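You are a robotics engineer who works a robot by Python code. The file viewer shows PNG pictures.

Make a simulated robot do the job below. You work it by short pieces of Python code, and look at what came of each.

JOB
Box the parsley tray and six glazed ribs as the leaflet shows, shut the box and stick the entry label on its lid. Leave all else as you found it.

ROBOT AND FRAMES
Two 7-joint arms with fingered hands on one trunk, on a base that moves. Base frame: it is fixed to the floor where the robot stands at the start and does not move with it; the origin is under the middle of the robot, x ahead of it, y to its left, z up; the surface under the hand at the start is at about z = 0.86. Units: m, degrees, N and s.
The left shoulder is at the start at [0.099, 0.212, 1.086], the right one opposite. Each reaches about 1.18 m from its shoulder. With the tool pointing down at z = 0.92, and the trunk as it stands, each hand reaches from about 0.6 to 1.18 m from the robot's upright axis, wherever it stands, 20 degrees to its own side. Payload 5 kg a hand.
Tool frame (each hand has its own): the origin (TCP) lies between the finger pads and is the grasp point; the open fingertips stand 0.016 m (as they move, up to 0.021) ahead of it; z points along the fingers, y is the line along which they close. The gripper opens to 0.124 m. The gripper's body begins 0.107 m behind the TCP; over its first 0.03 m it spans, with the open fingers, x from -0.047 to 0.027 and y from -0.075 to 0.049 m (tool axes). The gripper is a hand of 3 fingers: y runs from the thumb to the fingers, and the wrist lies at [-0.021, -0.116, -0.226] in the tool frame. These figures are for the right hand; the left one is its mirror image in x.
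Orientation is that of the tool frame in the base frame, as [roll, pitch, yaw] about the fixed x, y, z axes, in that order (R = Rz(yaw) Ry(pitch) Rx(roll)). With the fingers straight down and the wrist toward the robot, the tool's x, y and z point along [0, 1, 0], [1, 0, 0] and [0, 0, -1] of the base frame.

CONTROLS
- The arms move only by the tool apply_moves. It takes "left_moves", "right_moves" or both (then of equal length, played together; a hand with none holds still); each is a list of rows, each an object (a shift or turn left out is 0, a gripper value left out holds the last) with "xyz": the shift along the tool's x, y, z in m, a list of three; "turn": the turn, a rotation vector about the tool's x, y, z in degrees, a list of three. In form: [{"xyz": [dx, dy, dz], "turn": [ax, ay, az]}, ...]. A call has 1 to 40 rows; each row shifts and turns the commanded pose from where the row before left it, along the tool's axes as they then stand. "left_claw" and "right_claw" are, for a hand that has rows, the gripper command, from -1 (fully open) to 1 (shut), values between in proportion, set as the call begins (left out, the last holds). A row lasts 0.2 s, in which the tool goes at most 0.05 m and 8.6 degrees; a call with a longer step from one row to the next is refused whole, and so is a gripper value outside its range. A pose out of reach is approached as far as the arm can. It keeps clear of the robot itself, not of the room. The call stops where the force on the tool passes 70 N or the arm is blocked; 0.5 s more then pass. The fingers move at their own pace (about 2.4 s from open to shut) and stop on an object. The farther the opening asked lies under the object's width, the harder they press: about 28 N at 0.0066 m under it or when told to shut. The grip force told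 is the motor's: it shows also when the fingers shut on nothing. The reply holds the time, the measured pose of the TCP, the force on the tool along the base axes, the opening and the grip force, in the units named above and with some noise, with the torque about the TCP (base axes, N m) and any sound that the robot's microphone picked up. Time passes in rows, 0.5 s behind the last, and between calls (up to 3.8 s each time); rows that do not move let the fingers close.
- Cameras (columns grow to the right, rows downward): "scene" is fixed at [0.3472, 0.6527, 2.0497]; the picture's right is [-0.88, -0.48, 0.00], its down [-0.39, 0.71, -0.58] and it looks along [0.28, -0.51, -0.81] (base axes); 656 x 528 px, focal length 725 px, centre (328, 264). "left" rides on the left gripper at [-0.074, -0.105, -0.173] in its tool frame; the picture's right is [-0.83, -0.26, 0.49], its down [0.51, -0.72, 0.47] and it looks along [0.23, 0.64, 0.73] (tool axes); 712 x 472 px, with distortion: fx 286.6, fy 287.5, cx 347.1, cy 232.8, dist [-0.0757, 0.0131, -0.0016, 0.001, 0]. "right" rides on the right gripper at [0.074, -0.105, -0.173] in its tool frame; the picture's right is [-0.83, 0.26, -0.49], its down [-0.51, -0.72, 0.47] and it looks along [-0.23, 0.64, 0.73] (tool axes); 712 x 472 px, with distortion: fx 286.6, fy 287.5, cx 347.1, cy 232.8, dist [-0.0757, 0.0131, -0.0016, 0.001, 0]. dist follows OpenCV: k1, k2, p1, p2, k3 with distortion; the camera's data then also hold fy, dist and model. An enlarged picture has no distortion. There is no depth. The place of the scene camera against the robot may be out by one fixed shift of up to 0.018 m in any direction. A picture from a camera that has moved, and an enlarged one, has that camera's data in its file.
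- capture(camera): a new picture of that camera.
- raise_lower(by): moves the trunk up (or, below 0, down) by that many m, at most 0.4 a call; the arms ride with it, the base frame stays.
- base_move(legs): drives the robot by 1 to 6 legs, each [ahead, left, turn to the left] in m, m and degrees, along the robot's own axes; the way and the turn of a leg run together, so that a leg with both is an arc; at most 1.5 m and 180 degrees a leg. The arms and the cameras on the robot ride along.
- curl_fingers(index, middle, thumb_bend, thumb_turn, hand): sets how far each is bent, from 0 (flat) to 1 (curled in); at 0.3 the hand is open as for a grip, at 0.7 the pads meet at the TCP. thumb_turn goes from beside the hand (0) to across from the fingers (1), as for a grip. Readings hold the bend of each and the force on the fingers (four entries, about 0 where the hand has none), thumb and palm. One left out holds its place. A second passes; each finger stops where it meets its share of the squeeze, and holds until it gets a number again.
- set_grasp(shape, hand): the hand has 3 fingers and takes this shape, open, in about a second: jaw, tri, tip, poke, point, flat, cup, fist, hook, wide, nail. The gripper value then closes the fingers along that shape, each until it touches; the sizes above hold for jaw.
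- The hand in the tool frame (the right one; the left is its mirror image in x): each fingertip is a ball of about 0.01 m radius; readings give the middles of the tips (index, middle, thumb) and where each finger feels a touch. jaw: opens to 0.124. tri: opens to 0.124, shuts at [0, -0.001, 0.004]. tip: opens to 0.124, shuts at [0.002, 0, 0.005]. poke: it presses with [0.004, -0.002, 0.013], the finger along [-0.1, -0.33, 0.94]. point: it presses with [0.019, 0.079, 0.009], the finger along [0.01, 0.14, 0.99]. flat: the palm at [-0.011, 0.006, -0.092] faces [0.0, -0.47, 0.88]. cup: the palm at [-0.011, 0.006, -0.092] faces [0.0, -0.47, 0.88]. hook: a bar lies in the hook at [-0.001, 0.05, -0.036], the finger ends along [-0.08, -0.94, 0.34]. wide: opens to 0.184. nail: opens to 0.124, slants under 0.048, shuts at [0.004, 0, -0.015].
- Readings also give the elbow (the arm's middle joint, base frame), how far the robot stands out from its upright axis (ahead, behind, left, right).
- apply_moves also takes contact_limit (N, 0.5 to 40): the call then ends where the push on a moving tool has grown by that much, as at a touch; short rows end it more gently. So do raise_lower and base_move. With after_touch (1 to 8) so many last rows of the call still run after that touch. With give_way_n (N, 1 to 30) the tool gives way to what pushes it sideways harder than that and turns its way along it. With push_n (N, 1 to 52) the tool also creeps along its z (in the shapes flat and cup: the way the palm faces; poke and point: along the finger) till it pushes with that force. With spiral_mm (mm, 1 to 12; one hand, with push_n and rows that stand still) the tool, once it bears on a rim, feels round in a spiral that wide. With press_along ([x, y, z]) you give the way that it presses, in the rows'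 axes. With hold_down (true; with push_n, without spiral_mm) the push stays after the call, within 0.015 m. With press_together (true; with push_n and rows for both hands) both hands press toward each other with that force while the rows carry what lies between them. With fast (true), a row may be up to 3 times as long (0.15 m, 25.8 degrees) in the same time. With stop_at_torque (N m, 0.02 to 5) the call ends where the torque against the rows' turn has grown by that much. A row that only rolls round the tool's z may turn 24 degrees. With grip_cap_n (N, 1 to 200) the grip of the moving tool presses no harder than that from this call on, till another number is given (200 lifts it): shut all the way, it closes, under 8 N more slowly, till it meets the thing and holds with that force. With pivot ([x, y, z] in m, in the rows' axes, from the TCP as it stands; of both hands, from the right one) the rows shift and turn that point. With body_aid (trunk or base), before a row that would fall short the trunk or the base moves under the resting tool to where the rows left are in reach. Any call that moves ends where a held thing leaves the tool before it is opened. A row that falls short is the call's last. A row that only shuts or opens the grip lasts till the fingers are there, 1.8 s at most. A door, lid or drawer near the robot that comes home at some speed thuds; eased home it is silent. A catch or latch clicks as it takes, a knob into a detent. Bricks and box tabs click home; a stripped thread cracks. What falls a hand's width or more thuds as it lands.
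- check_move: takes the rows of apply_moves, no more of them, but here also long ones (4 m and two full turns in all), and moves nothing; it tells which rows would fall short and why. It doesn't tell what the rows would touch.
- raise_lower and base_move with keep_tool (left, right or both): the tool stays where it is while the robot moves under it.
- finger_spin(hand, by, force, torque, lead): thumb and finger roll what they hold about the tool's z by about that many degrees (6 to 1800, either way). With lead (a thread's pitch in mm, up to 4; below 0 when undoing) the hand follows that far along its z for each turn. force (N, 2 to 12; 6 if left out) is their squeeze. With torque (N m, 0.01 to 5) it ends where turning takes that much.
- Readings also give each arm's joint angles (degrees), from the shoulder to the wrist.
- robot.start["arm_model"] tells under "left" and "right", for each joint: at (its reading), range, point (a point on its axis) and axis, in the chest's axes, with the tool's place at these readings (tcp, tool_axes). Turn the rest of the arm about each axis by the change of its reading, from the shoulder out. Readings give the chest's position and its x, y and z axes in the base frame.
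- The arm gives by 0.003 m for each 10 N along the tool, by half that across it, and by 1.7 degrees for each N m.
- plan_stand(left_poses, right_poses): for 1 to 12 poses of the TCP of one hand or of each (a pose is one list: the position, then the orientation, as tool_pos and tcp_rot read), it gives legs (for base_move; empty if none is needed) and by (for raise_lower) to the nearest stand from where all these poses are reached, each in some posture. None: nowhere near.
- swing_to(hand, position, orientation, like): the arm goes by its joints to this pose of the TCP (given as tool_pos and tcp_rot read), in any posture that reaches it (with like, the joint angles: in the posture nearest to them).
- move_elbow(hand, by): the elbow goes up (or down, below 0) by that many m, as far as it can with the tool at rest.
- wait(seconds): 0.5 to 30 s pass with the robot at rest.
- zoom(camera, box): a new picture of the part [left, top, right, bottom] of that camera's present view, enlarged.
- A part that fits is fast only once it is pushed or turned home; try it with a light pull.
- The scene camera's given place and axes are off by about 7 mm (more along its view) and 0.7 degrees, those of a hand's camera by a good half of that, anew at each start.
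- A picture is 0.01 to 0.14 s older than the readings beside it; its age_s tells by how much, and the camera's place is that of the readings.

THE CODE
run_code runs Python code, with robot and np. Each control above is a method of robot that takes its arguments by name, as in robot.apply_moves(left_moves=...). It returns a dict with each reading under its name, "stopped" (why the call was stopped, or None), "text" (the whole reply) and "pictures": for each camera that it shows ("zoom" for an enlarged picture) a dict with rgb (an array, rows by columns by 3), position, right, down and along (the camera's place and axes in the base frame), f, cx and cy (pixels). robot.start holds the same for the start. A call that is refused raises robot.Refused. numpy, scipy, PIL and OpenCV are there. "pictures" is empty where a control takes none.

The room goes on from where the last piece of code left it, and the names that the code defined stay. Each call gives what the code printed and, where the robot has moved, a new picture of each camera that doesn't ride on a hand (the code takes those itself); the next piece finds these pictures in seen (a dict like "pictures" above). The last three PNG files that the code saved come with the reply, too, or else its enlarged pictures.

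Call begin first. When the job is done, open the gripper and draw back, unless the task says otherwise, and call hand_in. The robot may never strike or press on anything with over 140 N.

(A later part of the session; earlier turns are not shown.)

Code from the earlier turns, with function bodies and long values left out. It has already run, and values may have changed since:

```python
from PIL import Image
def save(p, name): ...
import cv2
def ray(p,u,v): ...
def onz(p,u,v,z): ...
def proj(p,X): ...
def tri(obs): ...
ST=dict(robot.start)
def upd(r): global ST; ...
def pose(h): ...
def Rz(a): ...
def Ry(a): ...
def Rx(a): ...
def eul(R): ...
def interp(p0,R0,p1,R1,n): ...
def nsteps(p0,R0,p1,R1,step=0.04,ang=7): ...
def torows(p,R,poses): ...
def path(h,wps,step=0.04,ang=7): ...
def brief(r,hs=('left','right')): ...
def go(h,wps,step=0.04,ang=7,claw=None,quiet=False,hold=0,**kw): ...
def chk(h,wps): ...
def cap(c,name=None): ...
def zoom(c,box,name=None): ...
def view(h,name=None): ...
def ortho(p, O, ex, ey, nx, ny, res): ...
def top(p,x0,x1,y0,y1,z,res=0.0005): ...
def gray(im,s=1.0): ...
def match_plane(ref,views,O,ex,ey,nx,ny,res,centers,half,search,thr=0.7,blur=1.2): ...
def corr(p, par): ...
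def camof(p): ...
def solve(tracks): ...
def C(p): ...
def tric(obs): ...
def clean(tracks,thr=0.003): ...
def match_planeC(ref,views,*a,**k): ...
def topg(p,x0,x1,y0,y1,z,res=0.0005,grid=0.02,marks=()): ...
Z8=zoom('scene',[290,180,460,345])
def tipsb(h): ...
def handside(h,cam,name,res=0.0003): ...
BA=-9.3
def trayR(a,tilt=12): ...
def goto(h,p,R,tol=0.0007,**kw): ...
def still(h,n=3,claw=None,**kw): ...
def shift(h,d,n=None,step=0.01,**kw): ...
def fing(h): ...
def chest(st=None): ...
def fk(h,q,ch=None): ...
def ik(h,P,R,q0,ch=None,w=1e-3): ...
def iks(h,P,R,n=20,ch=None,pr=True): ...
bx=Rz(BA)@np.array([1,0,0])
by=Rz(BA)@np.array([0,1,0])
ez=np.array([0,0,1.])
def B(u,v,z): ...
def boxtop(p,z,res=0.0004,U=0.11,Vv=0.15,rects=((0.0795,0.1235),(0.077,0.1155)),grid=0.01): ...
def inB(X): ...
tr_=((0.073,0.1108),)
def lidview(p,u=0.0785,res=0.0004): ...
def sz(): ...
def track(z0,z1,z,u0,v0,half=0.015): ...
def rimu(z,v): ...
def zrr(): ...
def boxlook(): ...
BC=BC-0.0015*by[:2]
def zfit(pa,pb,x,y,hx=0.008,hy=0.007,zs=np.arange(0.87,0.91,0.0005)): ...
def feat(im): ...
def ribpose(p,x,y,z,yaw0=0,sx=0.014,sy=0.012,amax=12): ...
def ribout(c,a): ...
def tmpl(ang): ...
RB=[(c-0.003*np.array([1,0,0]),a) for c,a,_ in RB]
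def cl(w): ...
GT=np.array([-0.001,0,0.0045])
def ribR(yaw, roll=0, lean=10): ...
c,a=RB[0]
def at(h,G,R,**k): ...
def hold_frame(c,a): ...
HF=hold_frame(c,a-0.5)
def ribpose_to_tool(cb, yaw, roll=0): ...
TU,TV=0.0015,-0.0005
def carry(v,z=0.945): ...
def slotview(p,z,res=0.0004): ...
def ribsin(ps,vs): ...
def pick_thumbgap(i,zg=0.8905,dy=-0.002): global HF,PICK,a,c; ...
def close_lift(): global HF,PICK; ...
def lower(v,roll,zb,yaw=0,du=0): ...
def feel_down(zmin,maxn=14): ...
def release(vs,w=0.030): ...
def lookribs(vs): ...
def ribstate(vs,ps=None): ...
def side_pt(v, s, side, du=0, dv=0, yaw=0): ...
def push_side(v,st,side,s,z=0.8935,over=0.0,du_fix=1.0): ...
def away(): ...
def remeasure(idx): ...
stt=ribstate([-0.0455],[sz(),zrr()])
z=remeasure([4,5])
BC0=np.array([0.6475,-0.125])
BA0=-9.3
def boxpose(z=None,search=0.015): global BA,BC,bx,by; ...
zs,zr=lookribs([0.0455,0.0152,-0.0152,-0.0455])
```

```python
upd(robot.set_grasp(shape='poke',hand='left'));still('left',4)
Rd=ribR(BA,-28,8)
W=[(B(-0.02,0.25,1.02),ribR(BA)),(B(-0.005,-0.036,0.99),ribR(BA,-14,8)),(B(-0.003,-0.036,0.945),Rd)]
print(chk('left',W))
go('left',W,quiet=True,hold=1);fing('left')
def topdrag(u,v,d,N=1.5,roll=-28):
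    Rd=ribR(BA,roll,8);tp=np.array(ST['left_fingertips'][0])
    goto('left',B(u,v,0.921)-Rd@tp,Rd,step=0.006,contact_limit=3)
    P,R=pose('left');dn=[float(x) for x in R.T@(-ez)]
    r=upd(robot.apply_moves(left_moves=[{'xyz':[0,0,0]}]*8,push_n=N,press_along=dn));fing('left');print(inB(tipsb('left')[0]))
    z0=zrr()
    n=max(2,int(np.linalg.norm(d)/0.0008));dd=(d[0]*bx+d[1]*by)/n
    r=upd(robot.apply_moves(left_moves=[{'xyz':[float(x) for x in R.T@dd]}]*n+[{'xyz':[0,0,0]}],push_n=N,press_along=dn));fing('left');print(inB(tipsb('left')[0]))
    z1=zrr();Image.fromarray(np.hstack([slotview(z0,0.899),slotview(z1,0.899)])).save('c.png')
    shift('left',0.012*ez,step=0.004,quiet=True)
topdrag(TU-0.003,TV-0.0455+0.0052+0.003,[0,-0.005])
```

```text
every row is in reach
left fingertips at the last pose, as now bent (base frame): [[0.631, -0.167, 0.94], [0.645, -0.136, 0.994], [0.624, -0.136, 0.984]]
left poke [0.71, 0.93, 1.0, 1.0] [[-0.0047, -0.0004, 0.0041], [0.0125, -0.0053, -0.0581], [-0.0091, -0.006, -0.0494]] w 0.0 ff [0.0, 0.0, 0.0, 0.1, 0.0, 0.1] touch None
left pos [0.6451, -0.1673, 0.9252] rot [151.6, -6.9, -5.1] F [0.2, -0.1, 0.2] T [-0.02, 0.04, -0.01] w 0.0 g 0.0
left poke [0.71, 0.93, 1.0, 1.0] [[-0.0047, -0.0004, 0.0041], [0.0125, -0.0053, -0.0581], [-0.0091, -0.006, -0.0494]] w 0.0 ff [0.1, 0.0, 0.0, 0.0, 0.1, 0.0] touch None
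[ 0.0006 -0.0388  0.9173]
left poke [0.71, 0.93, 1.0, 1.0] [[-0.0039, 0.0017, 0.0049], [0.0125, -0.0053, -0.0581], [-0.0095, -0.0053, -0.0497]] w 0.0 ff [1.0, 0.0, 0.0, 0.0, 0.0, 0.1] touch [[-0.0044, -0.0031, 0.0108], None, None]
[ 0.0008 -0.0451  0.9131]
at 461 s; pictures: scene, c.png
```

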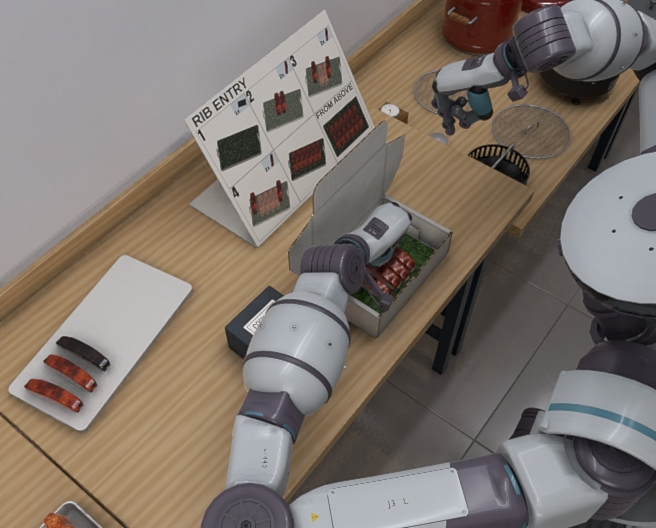

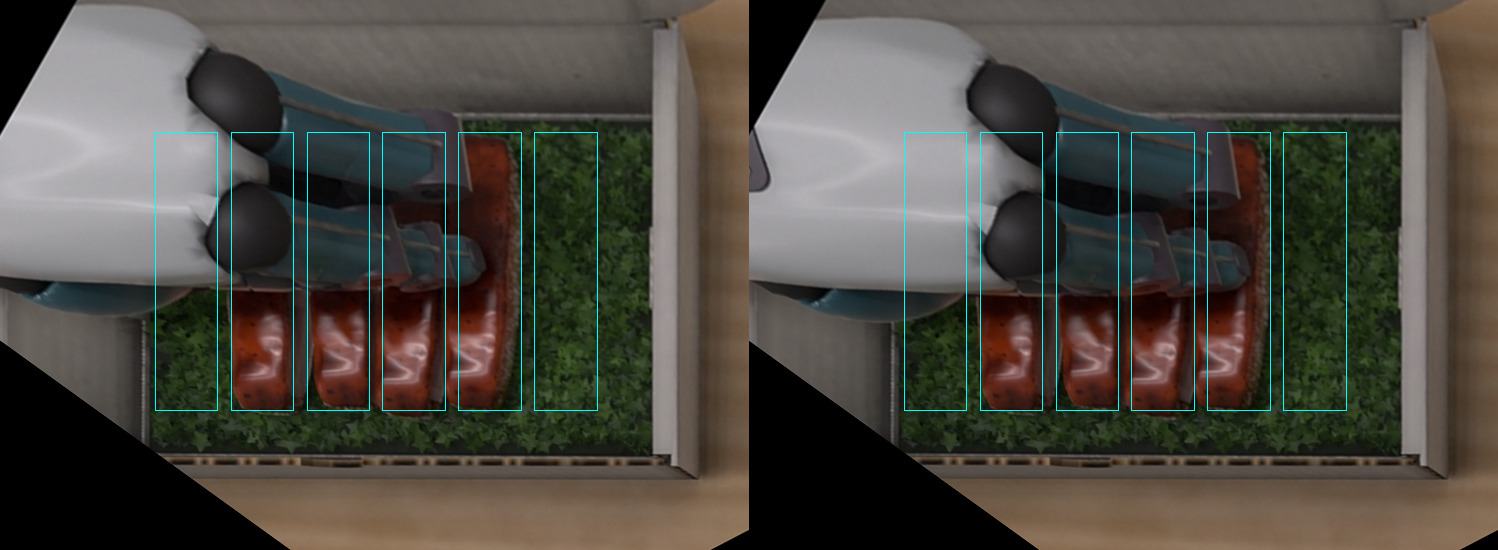

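```python
def topdrag(u,v,d,N=2.5,roll=-28,z=0.916):
    Rd=ribR(BA,roll,8);tp=np.array([-0.0043,0.001,0.0045])
    goto('left',B(u,v,z)-Rd@tp,Rd,step=0.006,contact_limit=3)
    P,R=pose('left');dn=[float(x) for x in R.T@(-ez)]
    for i in range(4):
        r=upd(robot.apply_moves(left_moves=[{'xyz':[0,0,0]}]*4,push_n=N,press_along=dn))
        if ST['left_finger forces'][0]>0.6*N: break
    fing('left');print(inB(tipsb('left')[0]))
    z0=zrr()
    n=max(2,int(np.linalg.norm(d)/0.0008));dd=(d[0]*bx+d[1]*by)/n
    r=upd(robot.apply_moves(left_moves=[{'xyz':[float(x) for x in R.T@dd]}]*n+[{'xyz':[0,0,0]}],push_n=N,press_along=dn));fing('left');print(inB(tipsb('left')[0]),ST['left_force'])
    z1=zrr()
    shift('left',0.012*ez,step=0.004,quiet=True)
    z2=zrr();Image.fromarray(np.hstack([slotview(z_,0.899)[:,100:700] for z_ in (z0,z1,z2)])).save('c.png')
topdrag(TU-0.003,TV-0.0455+0.0052+0.004,[0,-0.005])
```

```text
left pos [0.644, -0.1636, 0.919] rot [151.5, -7.2, -5.1] F [-0.2, 0.1, 0.0] T [-0.01, 0.0, -0.01] w 0.0 g 0.1
left poke [0.71, 0.93, 1.0, 1.0] [[-0.0039, 0.0017, 0.0049], [0.0125, -0.0053, -0.0581], [-0.0078, -0.0049, -0.05]] w 0.0 ff [1.9, 0.0, 0.0, 0.0, 0.1, 0.0] touch [[-0.0061, -0.0004, 0.0117], None, None]
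[-0.0006 -0.0375  0.9127]
left poke [0.71, 0.93, 1.0, 1.0] [[-0.0052, 0.0003, 0.0042], [0.0125, -0.0053, -0.0581], [-0.0075, -0.005, -0.0492]] w 0.0 ff [3.5, 0.0, 0.0, 0.1, 0.1, 0.1] touch [[-0.0063, -0.0006, 0.0113], None, None]
[-0.0021 -0.0401  0.9119] [0.1, 0.3, 3.3]
at 467 s; pictures: scene, c.png
```

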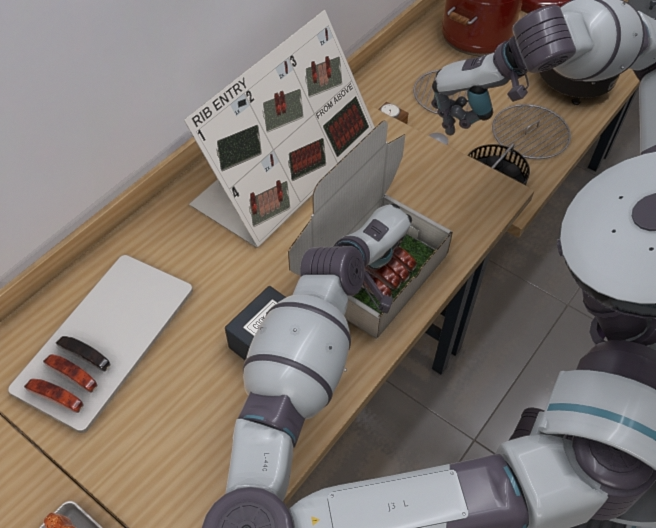

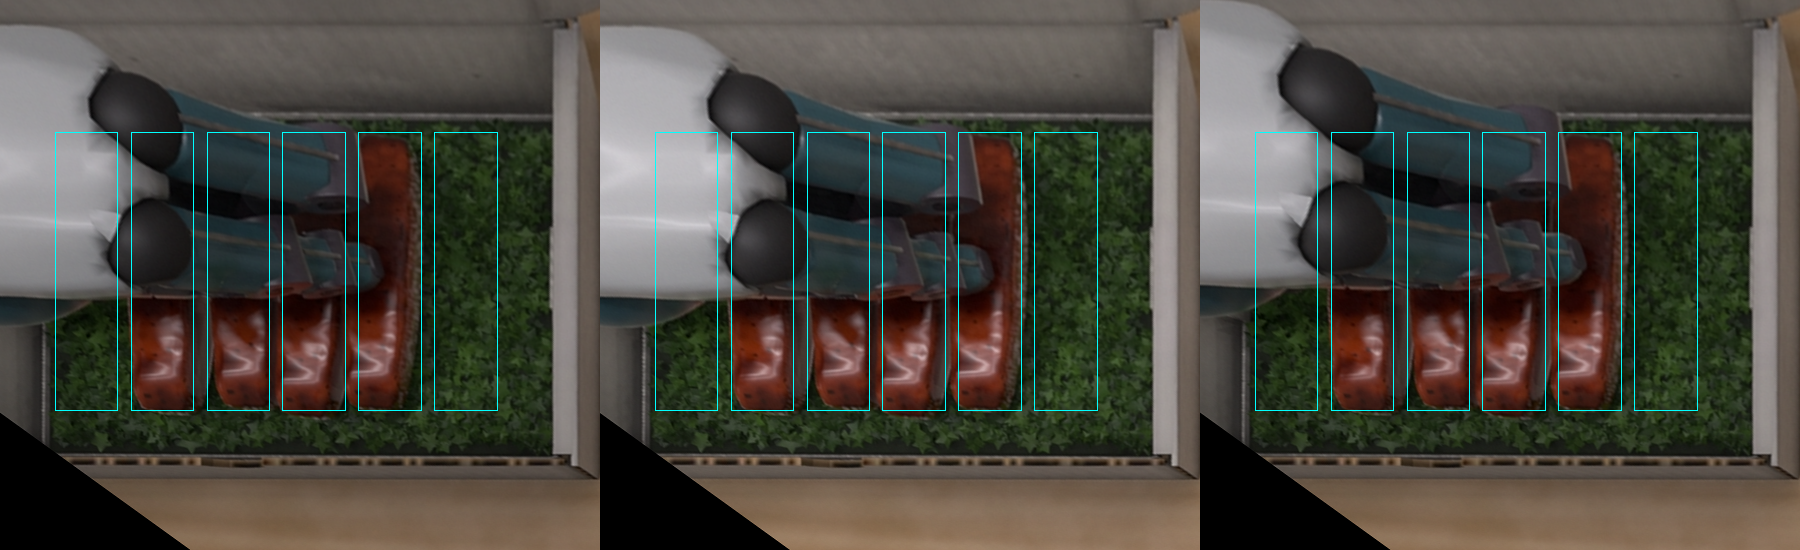

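```python
topdrag(TU-0.008,TV-0.0455+0.003+0.004,[0,-0.0045],N=2)
shift('left',0.005*ez,quiet=True)
go('left',[(pose('left')[0]+0.028*by-0.014*bx,pose('left')[1])],quiet=True,step=0.01)
topdrag(TU-0.022,TV-0.0152+0.004,[0.0045,-0.002],N=2,z=0.9155)
shift('left',0.03*ez,quiet=True)
go('left',[(B(-0.005,-0.01,1.0),ribR(BA,-10)),(B(-0.02,0.27,1.02),ribR(BA)),([0.86,0.24,1.0],ribR(0))],quiet=True)
boxpose();zs,zr=lookribs([0.0455,0.0152,-0.0152,-0.0455])
Image.fromarray(np.hstack([boxtop(zs,0.878,rects=tr_),boxtop(zr,0.878,rects=tr_)])).save('b.png')
```

```text
left pos [0.6387, -0.1651, 0.9194] rot [151.3, -7.0, -5.2] F [-0.1, 0.3, 0.5] T [0.0, -0.01, -0.04] w 0.0 g 0.0
left poke [0.7, 0.93, 1.0, 1.0] [[-0.0038, 0.0009, 0.0044], [0.0125, -0.0053, -0.0581], [-0.0076, -0.0054, -0.0497]] w 0.0 ff [1.7, 0.1, 0.1, 0.1, 0.1, 0.1] touch [[-0.0038, -0.0019, 0.0119], None, None]
[-0.0061 -0.0373  0.9111]
left poke [0.71, 0.93, 1.0, 1.0] [[-0.0038, 0.0009, 0.0044], [0.0125, -0.0053, -0.0581], [-0.0076, -0.0054, -0.0497]] w 0.0 ff [2.7, 0.1, 0.0, 0.1, 0.0, 0.0] touch [[-0.0055, 0.0013, 0.0129], None, None]
[-0.0069 -0.0419  0.9125] [0.3, 0.2, 2.0]
left pos [0.6295, -0.1373, 0.9186] rot [151.3, -6.9, -5.1] F [-0.7, -0.1, -0.9] T [0.01, 0.0, 0.02] w 0.0 g 0.1
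left poke [0.71, 0.93, 1.0, 1.0] [[-0.0048, 0.001, 0.0044], [0.0125, -0.0053, -0.0581], [-0.0084, -0.0051, -0.051]] w 0.0 ff [2.4, 0.1, 0.0, 0.0, 0.1, 0.0] touch [[-0.0071, 0.0026, 0.0136], None, None]
[-0.0198 -0.0123  0.912 ]
left poke [0.71, 0.93, 1.0, 1.0] [[-0.0037, 0.0025, 0.004], [0.0125, -0.0053, -0.0581], [-0.0084, -0.0051, -0.051]] w 0.0 ff [2.4, 0.1, 0.1, 0.0, 0.1, 0.0] touch [[-0.0047, 0.0012, 0.0122], None, None]
[-0.0163 -0.0153  0.9123] [0.1, -0.2, 1.7]
0.9 -0.2 -0.2 | 0.98 -0.0 -0.2 | 0.96 0.2 -0.4 | 0.95 0.2 -0.0 | BC [ 0.6467 -0.1307] BA -8.916972995882242
0.0455 du -1.0 dv -0.5 yaw -0.5 (0.88) | du -1.0 dv 0.0 yaw -0.5 (0.86)
0.0152 du 0.5 dv -1.5 yaw 2.0 (0.84) | du 0.5 dv -1.0 yaw 1.0 (0.88)
-0.0152 du -1.5 dv -1.5 yaw -4.0 (0.86) | du -1.5 dv -1.0 yaw -4.0 (0.86)
-0.0455 du 0.0 dv 0.5 yaw 0.0 (0.87) | du 0.5 dv 1.0 yaw -0.5 (0.87)
at 489 s; pictures: scene, c.png, a.png, b.png
```

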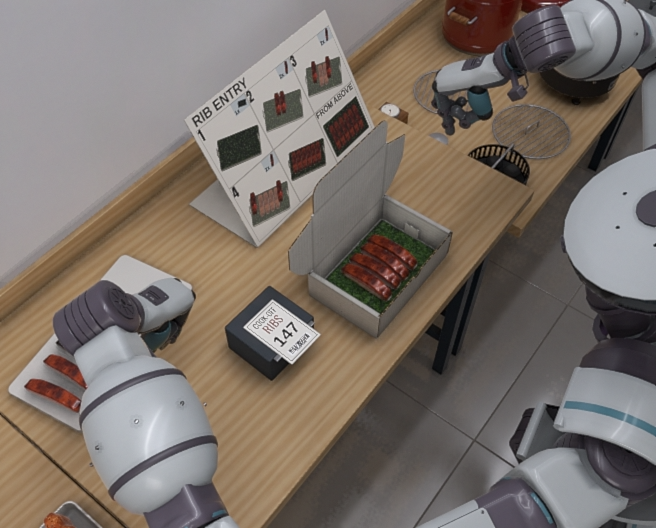

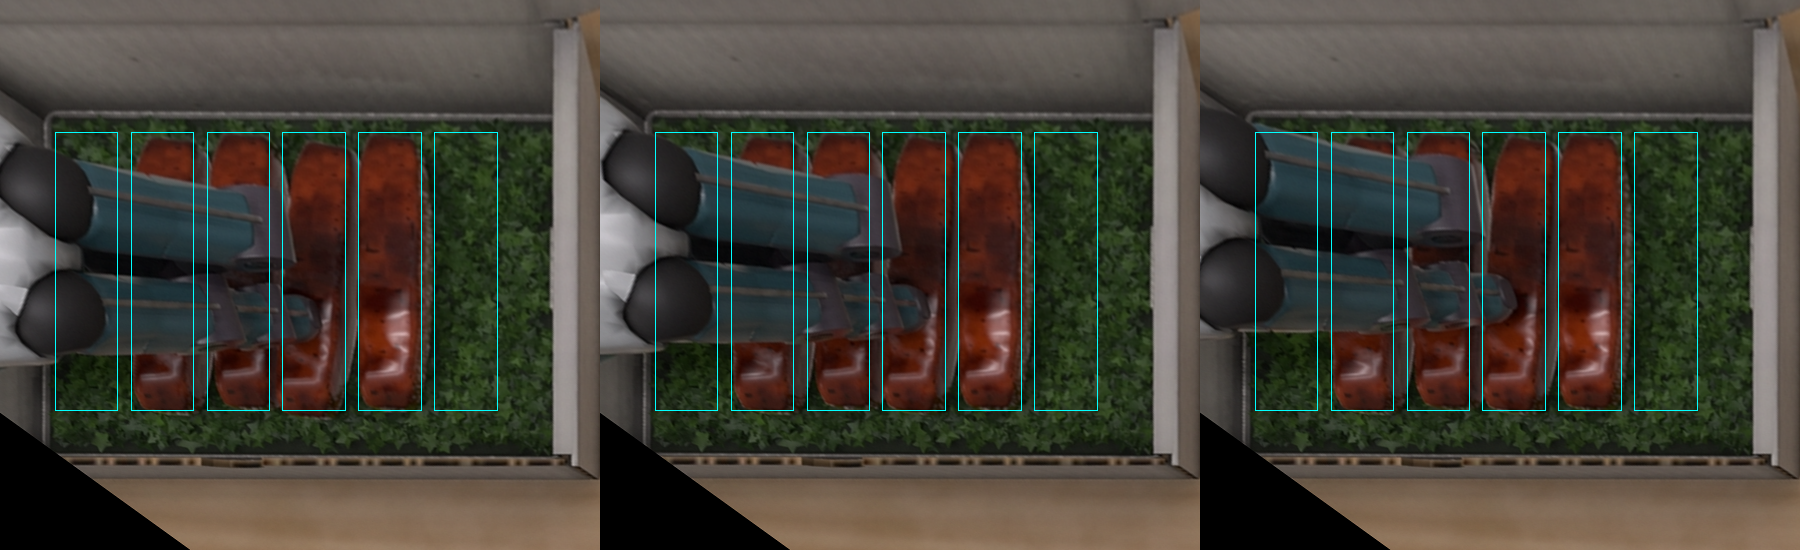

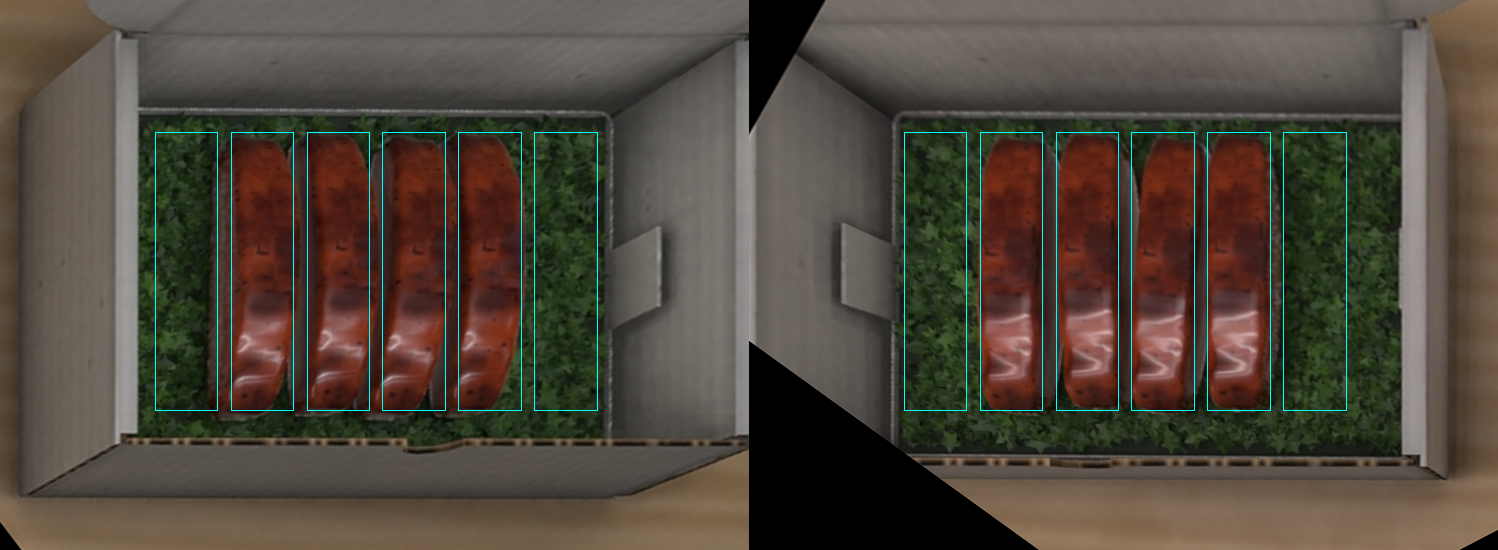

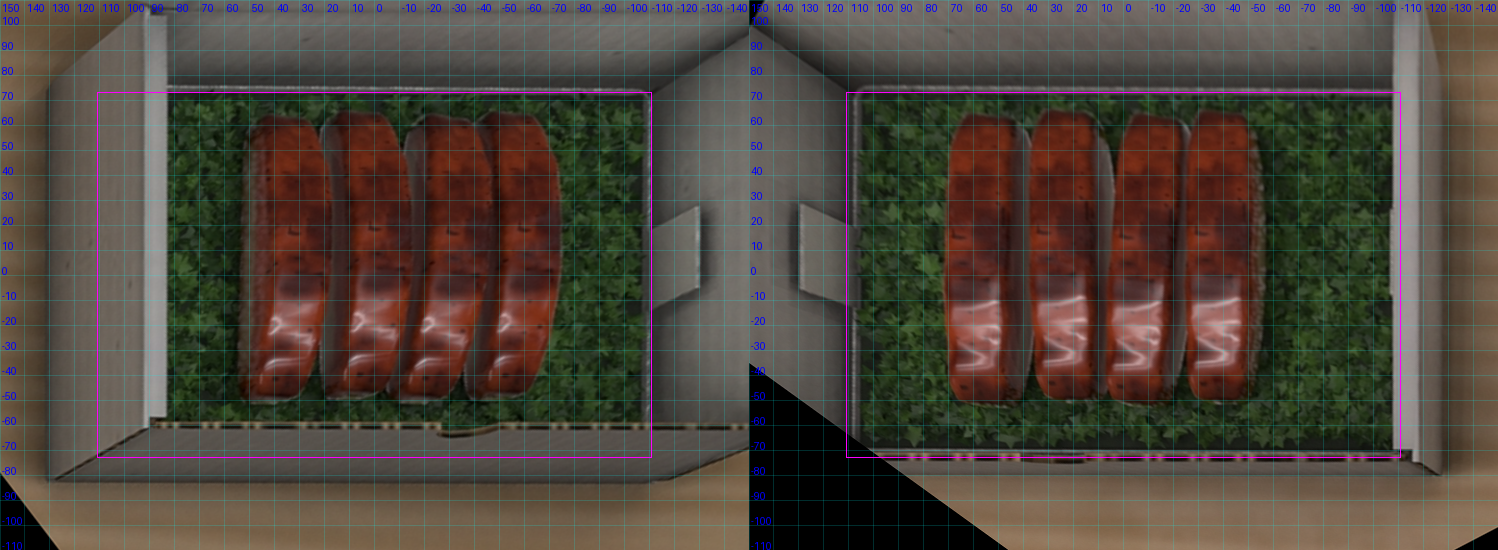

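```python
upd(robot.set_grasp(shape='tip',hand='left'))
z=remeasure([4,5]);still('left',3,claw=cl(0.033))
def pick_indexgap(i,dy=0.003,zg=0.8905):
    global c,a
    c,a=RB[i];Rg=ribR(a+2,0)
    W=[(np.array([c[0]-0.05,c[1]-0.03,1.02])-Rg@GT,Rg),(np.array([c[0],c[1],0.975])-Rg@GT,Rg)]
    t=chk('left',W+[(np.array([c[0],c[1]+0.006,0.89])-Rg@GT,Rg)]);print(t[:200])
    if 'every row' not in t: return {'stopped':'reach'}
    go('left',W,claw=cl(0.033),quiet=True,hold=1);print(ST['left_elbow'],ST['left_joint angles'])
    if ST['left_elbow'][2]<1.14: upd(robot.move_elbow(hand='left',by=0.08));print(ST['left_elbow'],ST['left_joint angles'])
    at('left',[c[0],c[1]+dy,0.925],Rg,step=0.015)
    r=at('left',[c[0],c[1]+dy,0.905],Rg,step=0.005,contact_limit=2.5)
    r=shift('left',[0,0,0.8975-tipsb('left')[[0,2]].mean(0)[2]],step=0.002,contact_limit=2.5);fing('left');print(tipsb('left')[[0,2]])
    if r['stopped']: return r
    r=shift('left',[0,0.003,zg-tipsb('left')[[0,2]].mean(0)[2]],step=0.002,contact_limit=2.5);fing('left');print(tipsb('left')[[0,2]],ST['left_elbow'])
    return r
r=pick_indexgap(5)
zoom('left',[290,220,480,400],'a.png')
if not r['stopped'] and max(ST['left_finger forces'])<1.5: zH=close_lift()
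```

```text
4 (array([1.029, 0.333, 0.896]), np.float64(-2.5)) 0.96 was [1.029  0.3332 0.896 ] -2.5
5 (array([1.0258, 0.3802, 0.896 ]), np.float64(5.0)) 0.97 was [1.0258 0.3804 0.896 ] 5.0
every row is in reach
left fingertips at the last pose, as now bent (base frame): [[1.029, 0.361, 0.889], [1.03, 0.391, 0.953], [1.023, 0.413, 0.89]]
[0.5631, 0.4552, 1.1263] [130.6, 43.1, -81.1, 43.5, 119.1, -86.9, -84.0]
[0.553, 0.4469, 1.2043] [144.8, 40.8, -121.4, 43.3, 150.2, -77.8, -93.0]
left pos [1.0253, 0.3818, 0.9291] rot [179.9, -10.1, 7.1] F [-0.3, -0.2, 0.2] T [0.01, 0.03, -0.01] w 0.0327 g 0.2
left pos [1.0261, 0.3852, 0.9101] rot [179.9, -10.2, 7.0] F [-1.0, 0.6, 0.0] T [0.0, -0.01, 0.02] w 0.0327 g 0.1
left pos [1.026, 0.3857, 0.9039] rot [179.9, -10.2, 7.0] F [-0.3, 0.2, 0.4] T [0.01, 0.01, 0.0] w 0.0327 g 0.0
left tip [0.59, 0.93, 0.6, 1.0] [[-0.0023, 0.0257, 0.0064], [0.0132, -0.0053, -0.0571], [-0.0011, -0.0278, 0.0048]] w 0.0327 ff [0.0, 0.0, 0.0, 0.1, 0.0, 0.1] touch None
[[1.028  0.36   0.8972]
 [1.0224 0.4133 0.8989]]
left pos [1.0266, 0.3876, 0.8955] rot [179.9, -10.2, 7.0] F [-0.2, -0.1, -0.2] T [-0.02, 0.01, 0.0] w 0.0325 g 0.1
left tip [0.59, 0.93, 0.6, 1.0] [[-0.0023, 0.0257, 0.0064], [0.0132, -0.0053, -0.0571], [-0.0011, -0.0278, 0.0048]] w 0.0325 ff [0.4, 0.0, 0.0, 0.0, 0.0, 0.1] touch None
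[[1.0286 0.3619 0.8888]
 [1.023  0.4152 0.8905]] [0.5523, 0.4615, 1.1374]
left tip [0.62, 1.0, 0.64, 1.0] [[-0.0022, 0.0209, 0.0051], [0.0129, -0.0037, -0.0698], [-0.0007, -0.0211, 0.0035]] w 0.0215 ff [4.8, 0.1, 0.0, 0.0, 4.8, 0.1] touch [[-0.0018, 0.0126, 0.0056], None, [-0.0007, -0.0121, 0.004]]
hand yaw 6.982291508550858 [-0.0055 -0.0001  0.0226]
left pos [1.0262, 0.3878, 0.9266] rot [179.9, -9.8, 7.1] F [-0.2, -0.2, -0.6] T [0.04, -0.01, -0.01] w 0.0215 g 5.8
left tip [0.62, 1.0, 0.64, 1.0] [[-0.0022, 0.0209, 0.0051], [0.0132, -0.0029, -0.071], [-0.0007, -0.0211, 0.0035]] w 0.0215 ff [4.7, 0.0, 0.0, 0.1, 4.8, 0.1] touch [[-0.0019, 0.013, 0.0048], None, [-0.001, -0.0118, 0.0034]]
at 510 s; pictures: scene, a.png, b.png
```

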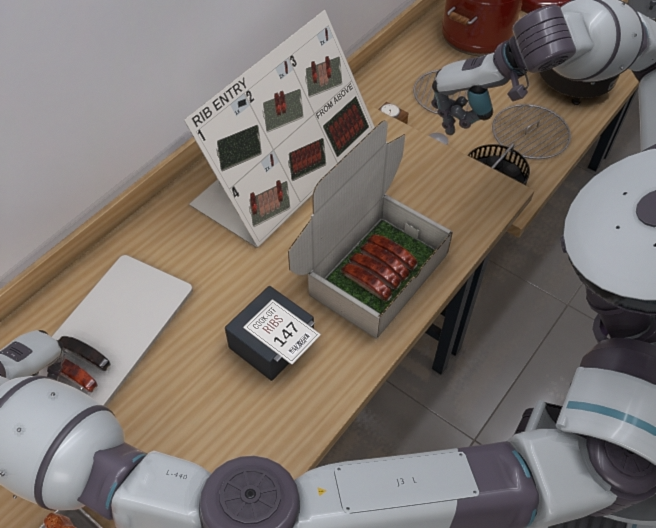

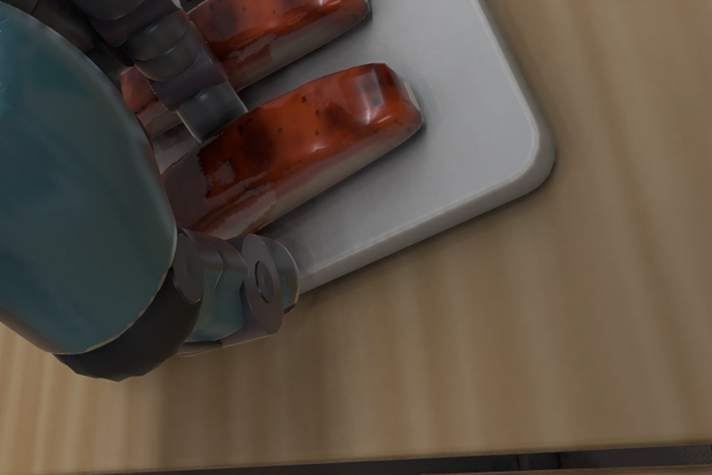

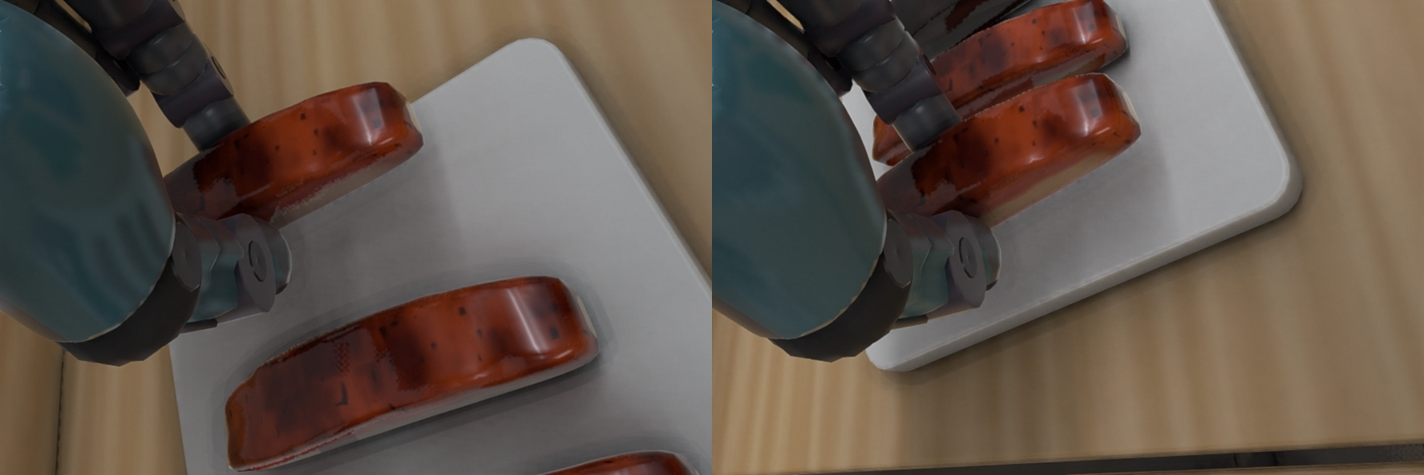

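```python
def lower2(v,roll,zb,yaw=0,du=0):
    goto('left',*ribpose_to_tool(B(TU+du,TV+v,0.94),BA+yaw,roll),step=0.012,ang=4)
    goto('left',*ribpose_to_tool(B(TU+du,TV+v,0.918),BA+yaw,roll),step=0.004,contact_limit=2)
    if not ST['stopped']: goto('left',*ribpose_to_tool(B(TU+du,TV+v,zb),BA+yaw,roll),step=0.002,contact_limit=2)
    fing('left');print('tips',inB(tipsb('left')[[0,2]]),'rib bottom',inB(pose('left')[0]+pose('left')[1]@HF[0]))
    z=zrr();save(z,'a.png');zoom('left',[290,220,480,400],'b.png')
    Image.fromarray(slotview(z,zb+0.02)).save('c.png')
if carry(TV-0.072,z=0.955): lower2(-0.077,-12,0.906,yaw=-1,du=0.001)
```

```text
left pos [0.6381, -0.2032, 0.9782] rot [-179.8, -10.2, -5.5] F [0.0, 0.1, -1.7] T [-0.02, -0.02, 0.01] w 0.0215 g 6.0
[148.7, 28.3, -98.3, 120.9, 101.8, -44.8, -6.0] [0.5965, 0.3517, 1.2535]
left tip [0.62, 1.0, 0.64, 1.0] [[-0.0022, 0.0209, 0.0051], [0.0132, -0.0029, -0.071], [-0.0007, -0.0211, 0.0035]] w 0.0215 ff [4.7, 0.0, 0.1, 0.0, 4.7, 0.0] touch [[-0.0019, 0.0131, 0.0052], None, [-0.0003, -0.0114, 0.0036]]
left pos [0.6382, -0.2041, 0.9611] rot [167.6, -9.2, -4.4] F [-0.1, 0.2, -1.1] T [0.03, 0.0, 0.04] w 0.0215 g 6.3
left pos [0.6397, -0.2035, 0.941] rot [167.7, -9.6, -4.0] F [0.3, -0.1, -1.0] T [0.0, -0.02, 0.02] w 0.0216 g 6.1
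left pos [0.638, -0.204, 0.93] rot [167.7, -8.9, -4.0] F [0.1, 0.3, -1.1] T [0.0, -0.01, 0.01] w 0.0203 g 6.0
left tip [0.62, 1.0, 0.64, 1.0] [[-0.0022, 0.0209, 0.0051], [0.0132, -0.0029, -0.071], [-0.0004, -0.0199, 0.0047]] w 0.0203 ff [4.7, 0.0, 0.1, 0.1, 4.7, 0.0] touch [[-0.0018, 0.0138, 0.0056], None, [-0.001, -0.0105, 0.0037]]
tips [[ 0.0025 -0.0954  0.9291]
 [ 0.0021 -0.0553  0.9212]] rib bottom [ 0.0012 -0.0786  0.9073]
at 528 s; pictures: scene, a.png, b.png, c.png
```

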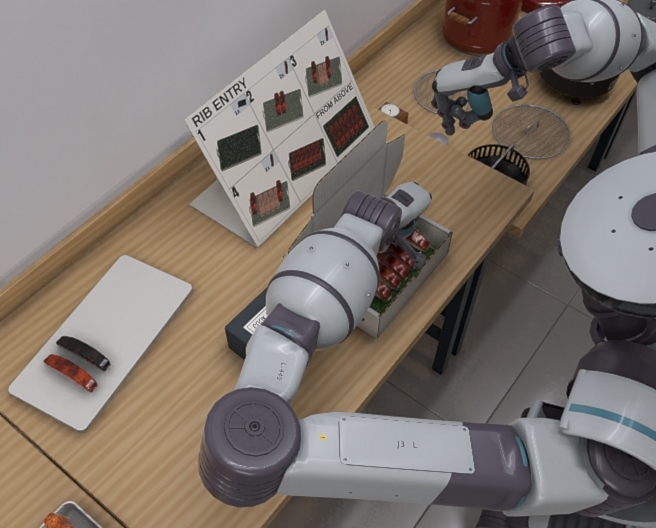

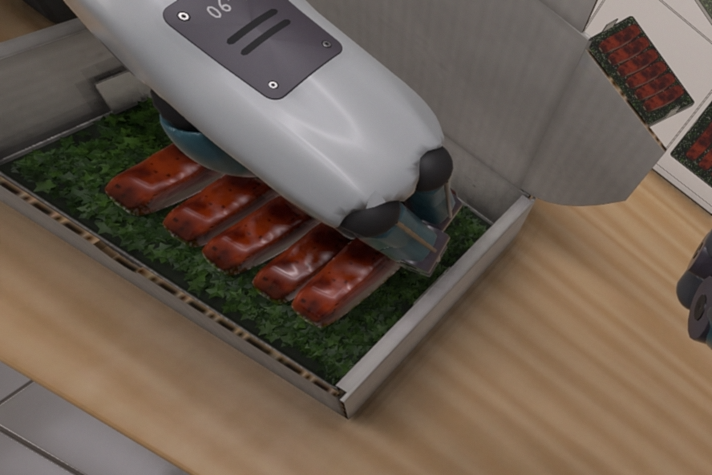

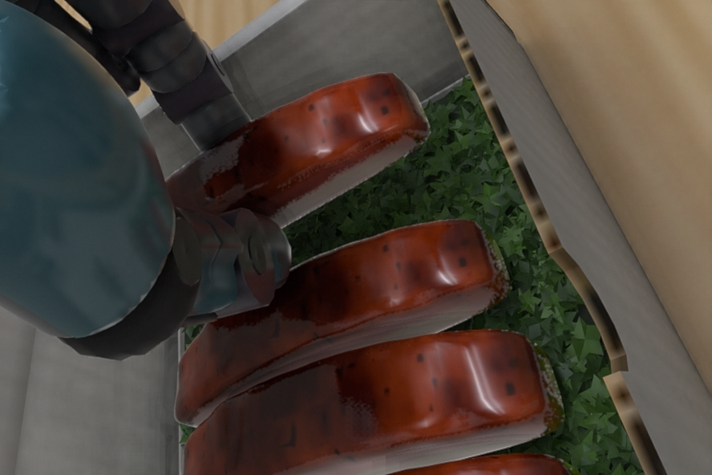

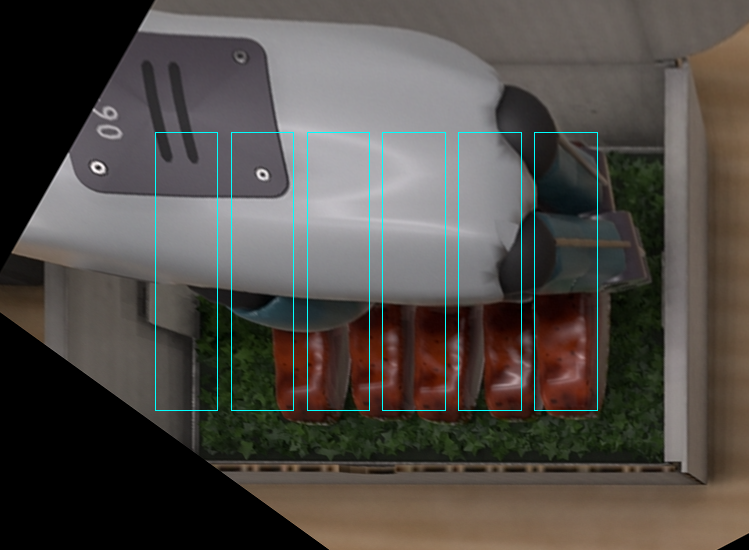

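```python
shift('left',-0.003*ez,step=0.001,contact_limit=2);fing('left');print(inB(tipsb('left')[[0,2]]))
if ST['stopped']: shift('left',0.0015*ez)
release([0.0455,0.0152,-0.0152,-0.0455,-0.0759],w=0.029);boxpose()
```

```text
left pos [0.6387, -0.2039, 0.9267] rot [167.6, -9.0, -4.0] F [0.7, -0.3, -0.8] T [0.0, -0.04, 0.03] w 0.0203 g 5.7
left tip [0.62, 1.0, 0.64, 1.0] [[-0.0022, 0.0209, 0.0051], [0.0132, -0.0029, -0.071], [-0.0004, -0.0199, 0.0047]] w 0.0203 ff [4.7, 0.0, 0.1, 0.1, 4.9, 0.0] touch [[-0.0015, 0.0139, 0.0048], None, [-0.0012, -0.0125, 0.004]]
[[ 0.0032 -0.0952  0.9259]
 [ 0.0028 -0.0551  0.9179]]
left tip [0.59, 1.0, 0.61, 1.0] [[-0.0024, 0.0237, 0.0051], [0.0132, -0.0029, -0.071], [-0.0004, -0.0243, 0.0045]] w 0.0275 ff [0.0, 0.0, 0.0, 0.0, 2.7, 0.0] touch [None, None, [-0.0053, -0.0276, 0.016]]
0.0455 du -1.0 dv -0.5 yaw -0.5 (0.88) | du -1.5 dv -0.5 yaw -0.5 (0.86)
0.0152 du 0.5 dv -1.5 yaw 2.5 (0.84) | du 0.5 dv -1.0 yaw 1.0 (0.88)
-0.0152 du -1.5 dv -1.5 yaw -4.0 (0.86) | du -1.5 dv -1.5 yaw -4.0 (0.86)
-0.0455 du -0.5 dv 0.5 yaw -0.5 (0.86) | du -0.0 dv 1.0 yaw -0.5 (0.87)
-0.0759 du -1.5 dv -3.5 yaw 1.0 (0.85) | du -1.0 dv -3.0 yaw 1.0 (0.83)
0.9 -0.2 0.2 | 0.98 -0.0 0.2 | 0.96 0.2 -0.2 | 0.95 -0.0 0.2 | BC [ 0.6467 -0.1306] BA -8.938346383189883
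at 537 s; pictures: scene, b.png, a.png
```

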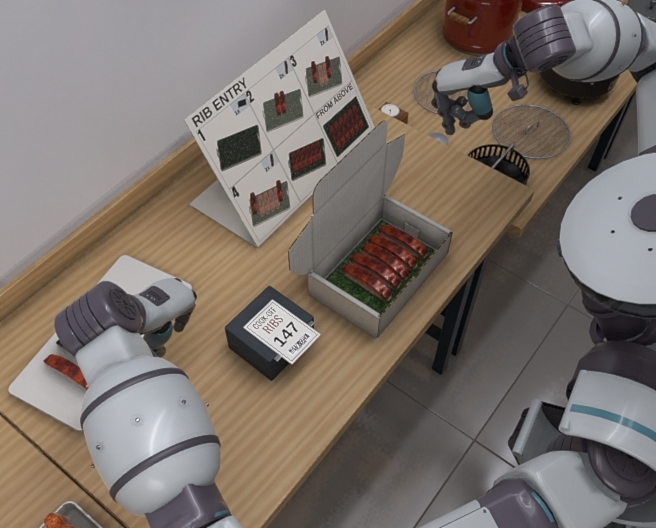

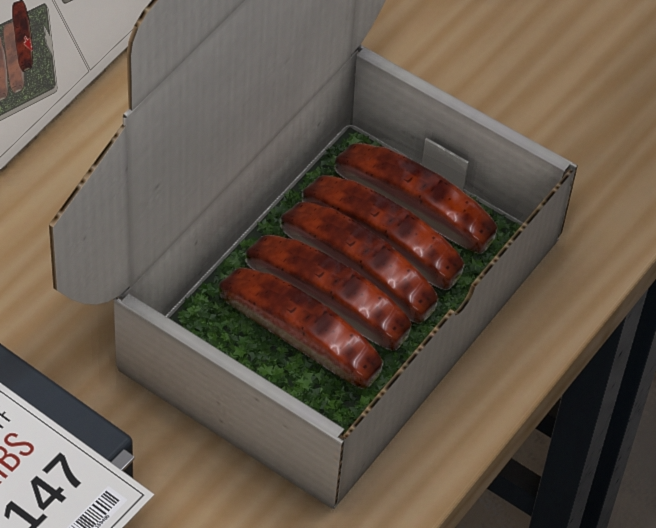

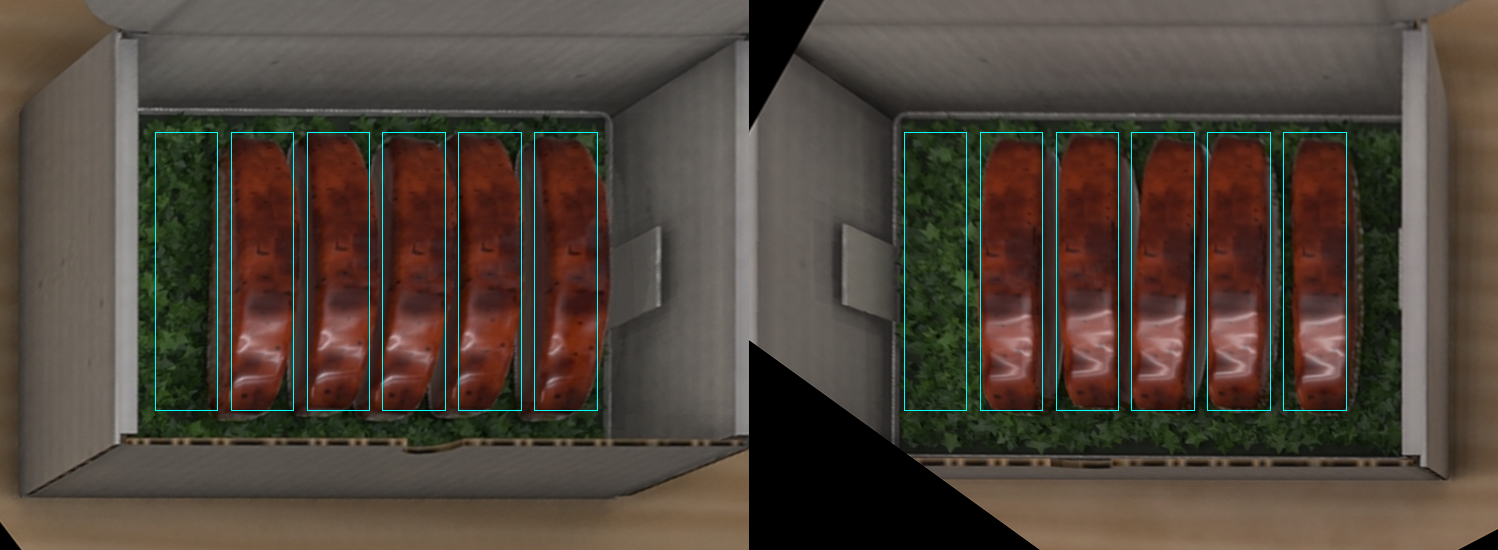

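```python
z=remeasure([4])
Image.fromarray(topg(z,0.95,1.10,0.25,0.41,0.896,0.0002,0.01,[ribout(*RB[4])])).save('a.png')
```

```text
4 (array([1.029 , 0.3328, 0.896 ]), np.float64(-2.5)) 0.96 was [1.029 0.333 0.896] -2.5
at 538 s; pictures: scene, a.png
```

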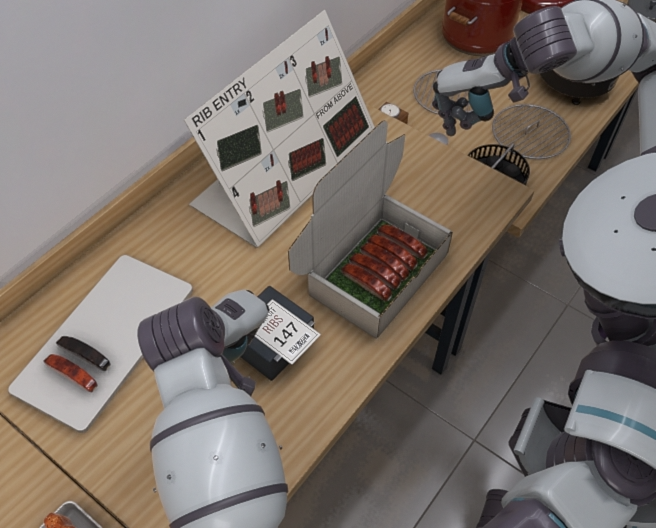

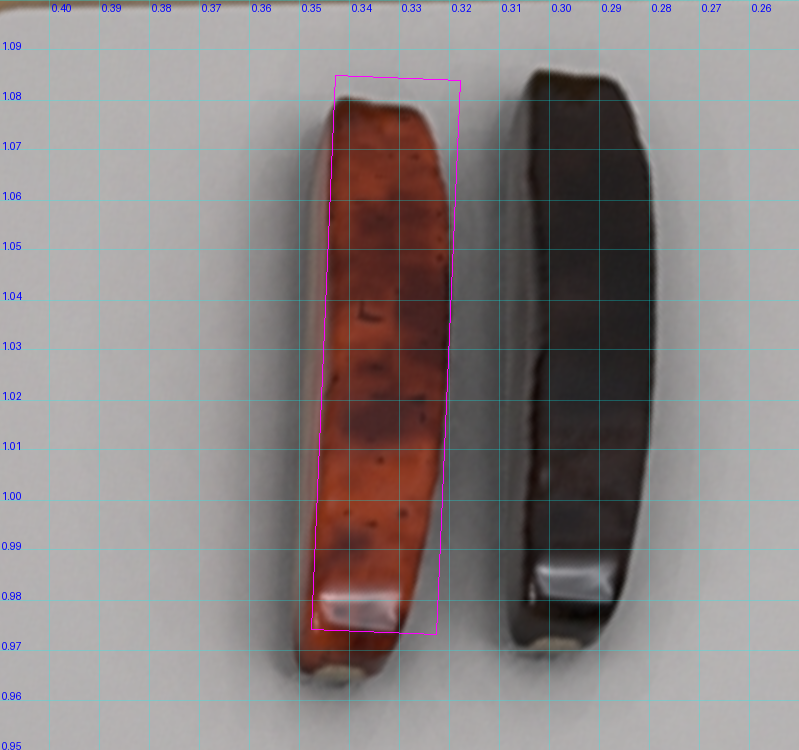

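```python
c,a=RB[4];Rg=ribR(a+2,0)
go('left',[(np.array([c[0]-0.05,c[1]-0.03,1.02])-Rg@GT,Rg),(np.array([c[0],c[1],0.975])-Rg@GT,Rg)],claw=cl(0.033),quiet=True,hold=1);print(ST['left_elbow'],ST['left_joint angles'])
if ST['left_elbow'][2]<1.14: upd(robot.move_elbow(hand='left',by=0.06));print(ST['left_elbow'],ST['left_joint angles'])
ti=np.array([-0.001,0.0262,0.0055])
goto('left',np.array([c[0],0.3125,0.92])-Rg@ti,Rg,step=0.015)
goto('left',np.array([c[0],0.3125,0.9005])-Rg@ti,Rg,step=0.003,contact_limit=2);fing('left');print(tipsb('left')[[0,2]])
shift('left',[0,0.004,-0.0005],step=0.001,contact_limit=2.5);fing('left')
shift('left',[0,0.005,-0.005],step=0.0015,contact_limit=2.5);fing('left');print(tipsb('left')[[0,2]])
zoom('left',[290,200,480,400],'a.png');
```

```text
[0.5734, 0.4363, 1.1489] [136.8, 40.2, -95.5, 43.6, 131.3, -86.1, -89.7]
left pos [1.0292, 0.3376, 0.9258] rot [-179.9, -9.9, -0.7] F [0.2, 0.1, 0.7] T [0.02, 0.0, 0.0] w 0.0297 g 0.1
left pos [1.0296, 0.34, 0.9054] rot [180.0, -10.0, -0.3] F [-0.5, 0.0, 0.3] T [0.01, -0.01, 0.03] w 0.0297 g 0.0
left tip [0.58, 0.93, 0.61, 1.0] [[-0.0019, 0.0267, 0.0057], [0.0133, -0.0037, -0.0567], [0.0004, -0.0268, 0.004]] w 0.0297 ff [0.1, 0.0, 0.0, 0.1, 0.0, 0.0] touch None
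[[1.0286 0.3133 0.8995]
 [1.0308 0.3668 0.9015]]
left pos [1.0293, 0.3447, 0.9035] rot [180.0, -10.0, -0.3] F [-0.9, 0.2, 0.2] T [0.0, 0.0, -0.01] w 0.0298 g 0.0
left tip [0.58, 0.93, 0.61, 1.0] [[-0.0015, 0.0263, 0.0061], [0.0133, -0.0037, -0.0567], [0.0004, -0.0268, 0.004]] w 0.0298 ff [0.4, 0.0, 0.0, 0.0, 0.0, 0.1] touch [[-0.0021, 0.0188, 0.0093], None, None]
left pos [1.0285, 0.3503, 0.8997] rot [180.0, -10.0, -0.3] F [-0.3, -0.8, -0.3] T [-0.02, 0.0, -0.04] w 0.0305 g 0.0
left tip [0.57, 0.93, 0.6, 1.0] [[-0.0015, 0.0263, 0.0061], [0.0133, -0.0037, -0.0567], [0.0004, -0.0268, 0.004]] w 0.0305 ff [0.2, 0.1, 0.1, 0.0, 0.0, 0.0] touch None
[[1.0279 0.324  0.8934]
 [1.0297 0.3771 0.8958]]
at 550 s; pictures: scene, a.png
```

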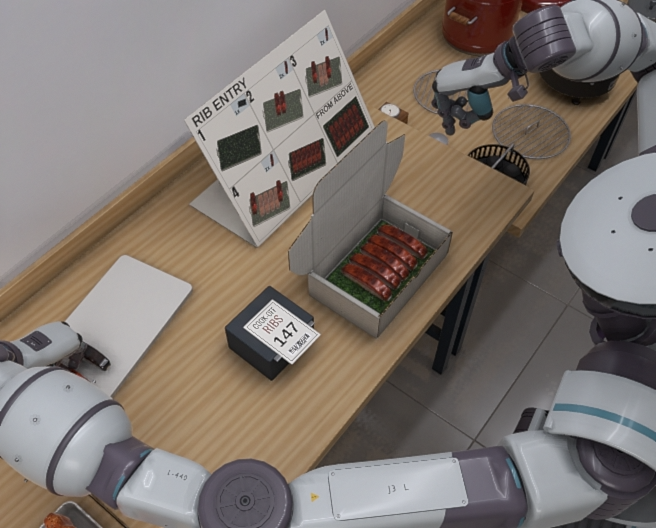

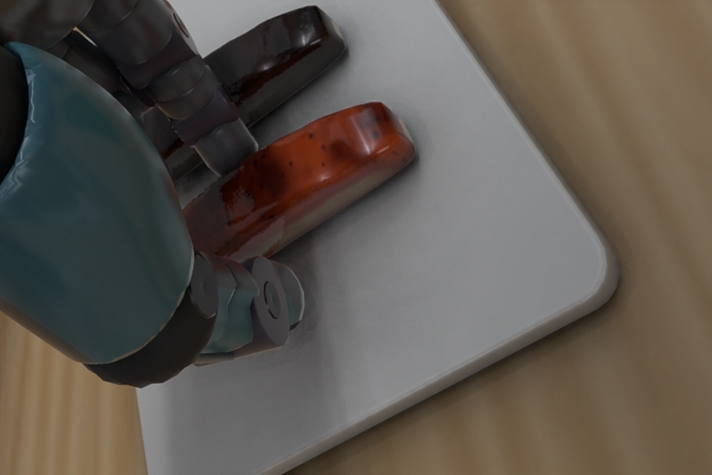

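```python
r=shift('left',[0,0.0,0.8905-tipsb('left')[[0,2]].mean(0)[2]],step=0.002,contact_limit=2.5);fing('left');print(tipsb('left')[[0,2]])
zH=close_lift()
```

```text
left pos [1.0301, 0.3494, 0.8957] rot [180.0, -10.0, -0.3] F [-0.4, 0.0, 0.4] T [-0.01, 0.01, 0.01] w 0.0304 g 0.0
left tip [0.58, 0.93, 0.6, 1.0] [[-0.0015, 0.0263, 0.0061], [0.0133, -0.0037, -0.0567], [0.0004, -0.0268, 0.004]] w 0.0304 ff [0.2, 0.0, 0.0, 0.0, 0.0, 0.0] touch None
[[1.0295 0.3231 0.8894]
 [1.0313 0.3762 0.8918]]
left tip [0.63, 1.0, 0.63, 1.0] [[-0.0023, 0.018, 0.0053], [0.0125, -0.004, -0.0702], [-0.0001, -0.0215, 0.0029]] w 0.0214 ff [6.0, 0.0, 0.0, 0.1, 5.9, 0.0] touch [[-0.0019, 0.0123, 0.0052], None, [-0.0002, -0.0131, 0.0041]]
hand yaw -0.29999999999999716 [-0.0047 -0.      0.0224]
left pos [1.0302, 0.3494, 0.9259] rot [179.9, -9.6, -0.3] F [0.0, 0.4, -0.8] T [-0.02, -0.04, 0.0] w 0.0214 g 5.8
left tip [0.63, 1.0, 0.63, 1.0] [[-0.0023, 0.018, 0.0053], [0.0125, -0.004, -0.0702], [-0.0001, -0.0215, 0.0029]] w 0.0214 ff [6.0, 0.1, 0.1, 0.0, 6.0, 0.0] touch [[-0.002, 0.0121, 0.0043], None, [-0.0006, -0.0131, 0.0035]]
at 555 s; pictures: scene, b.png
```

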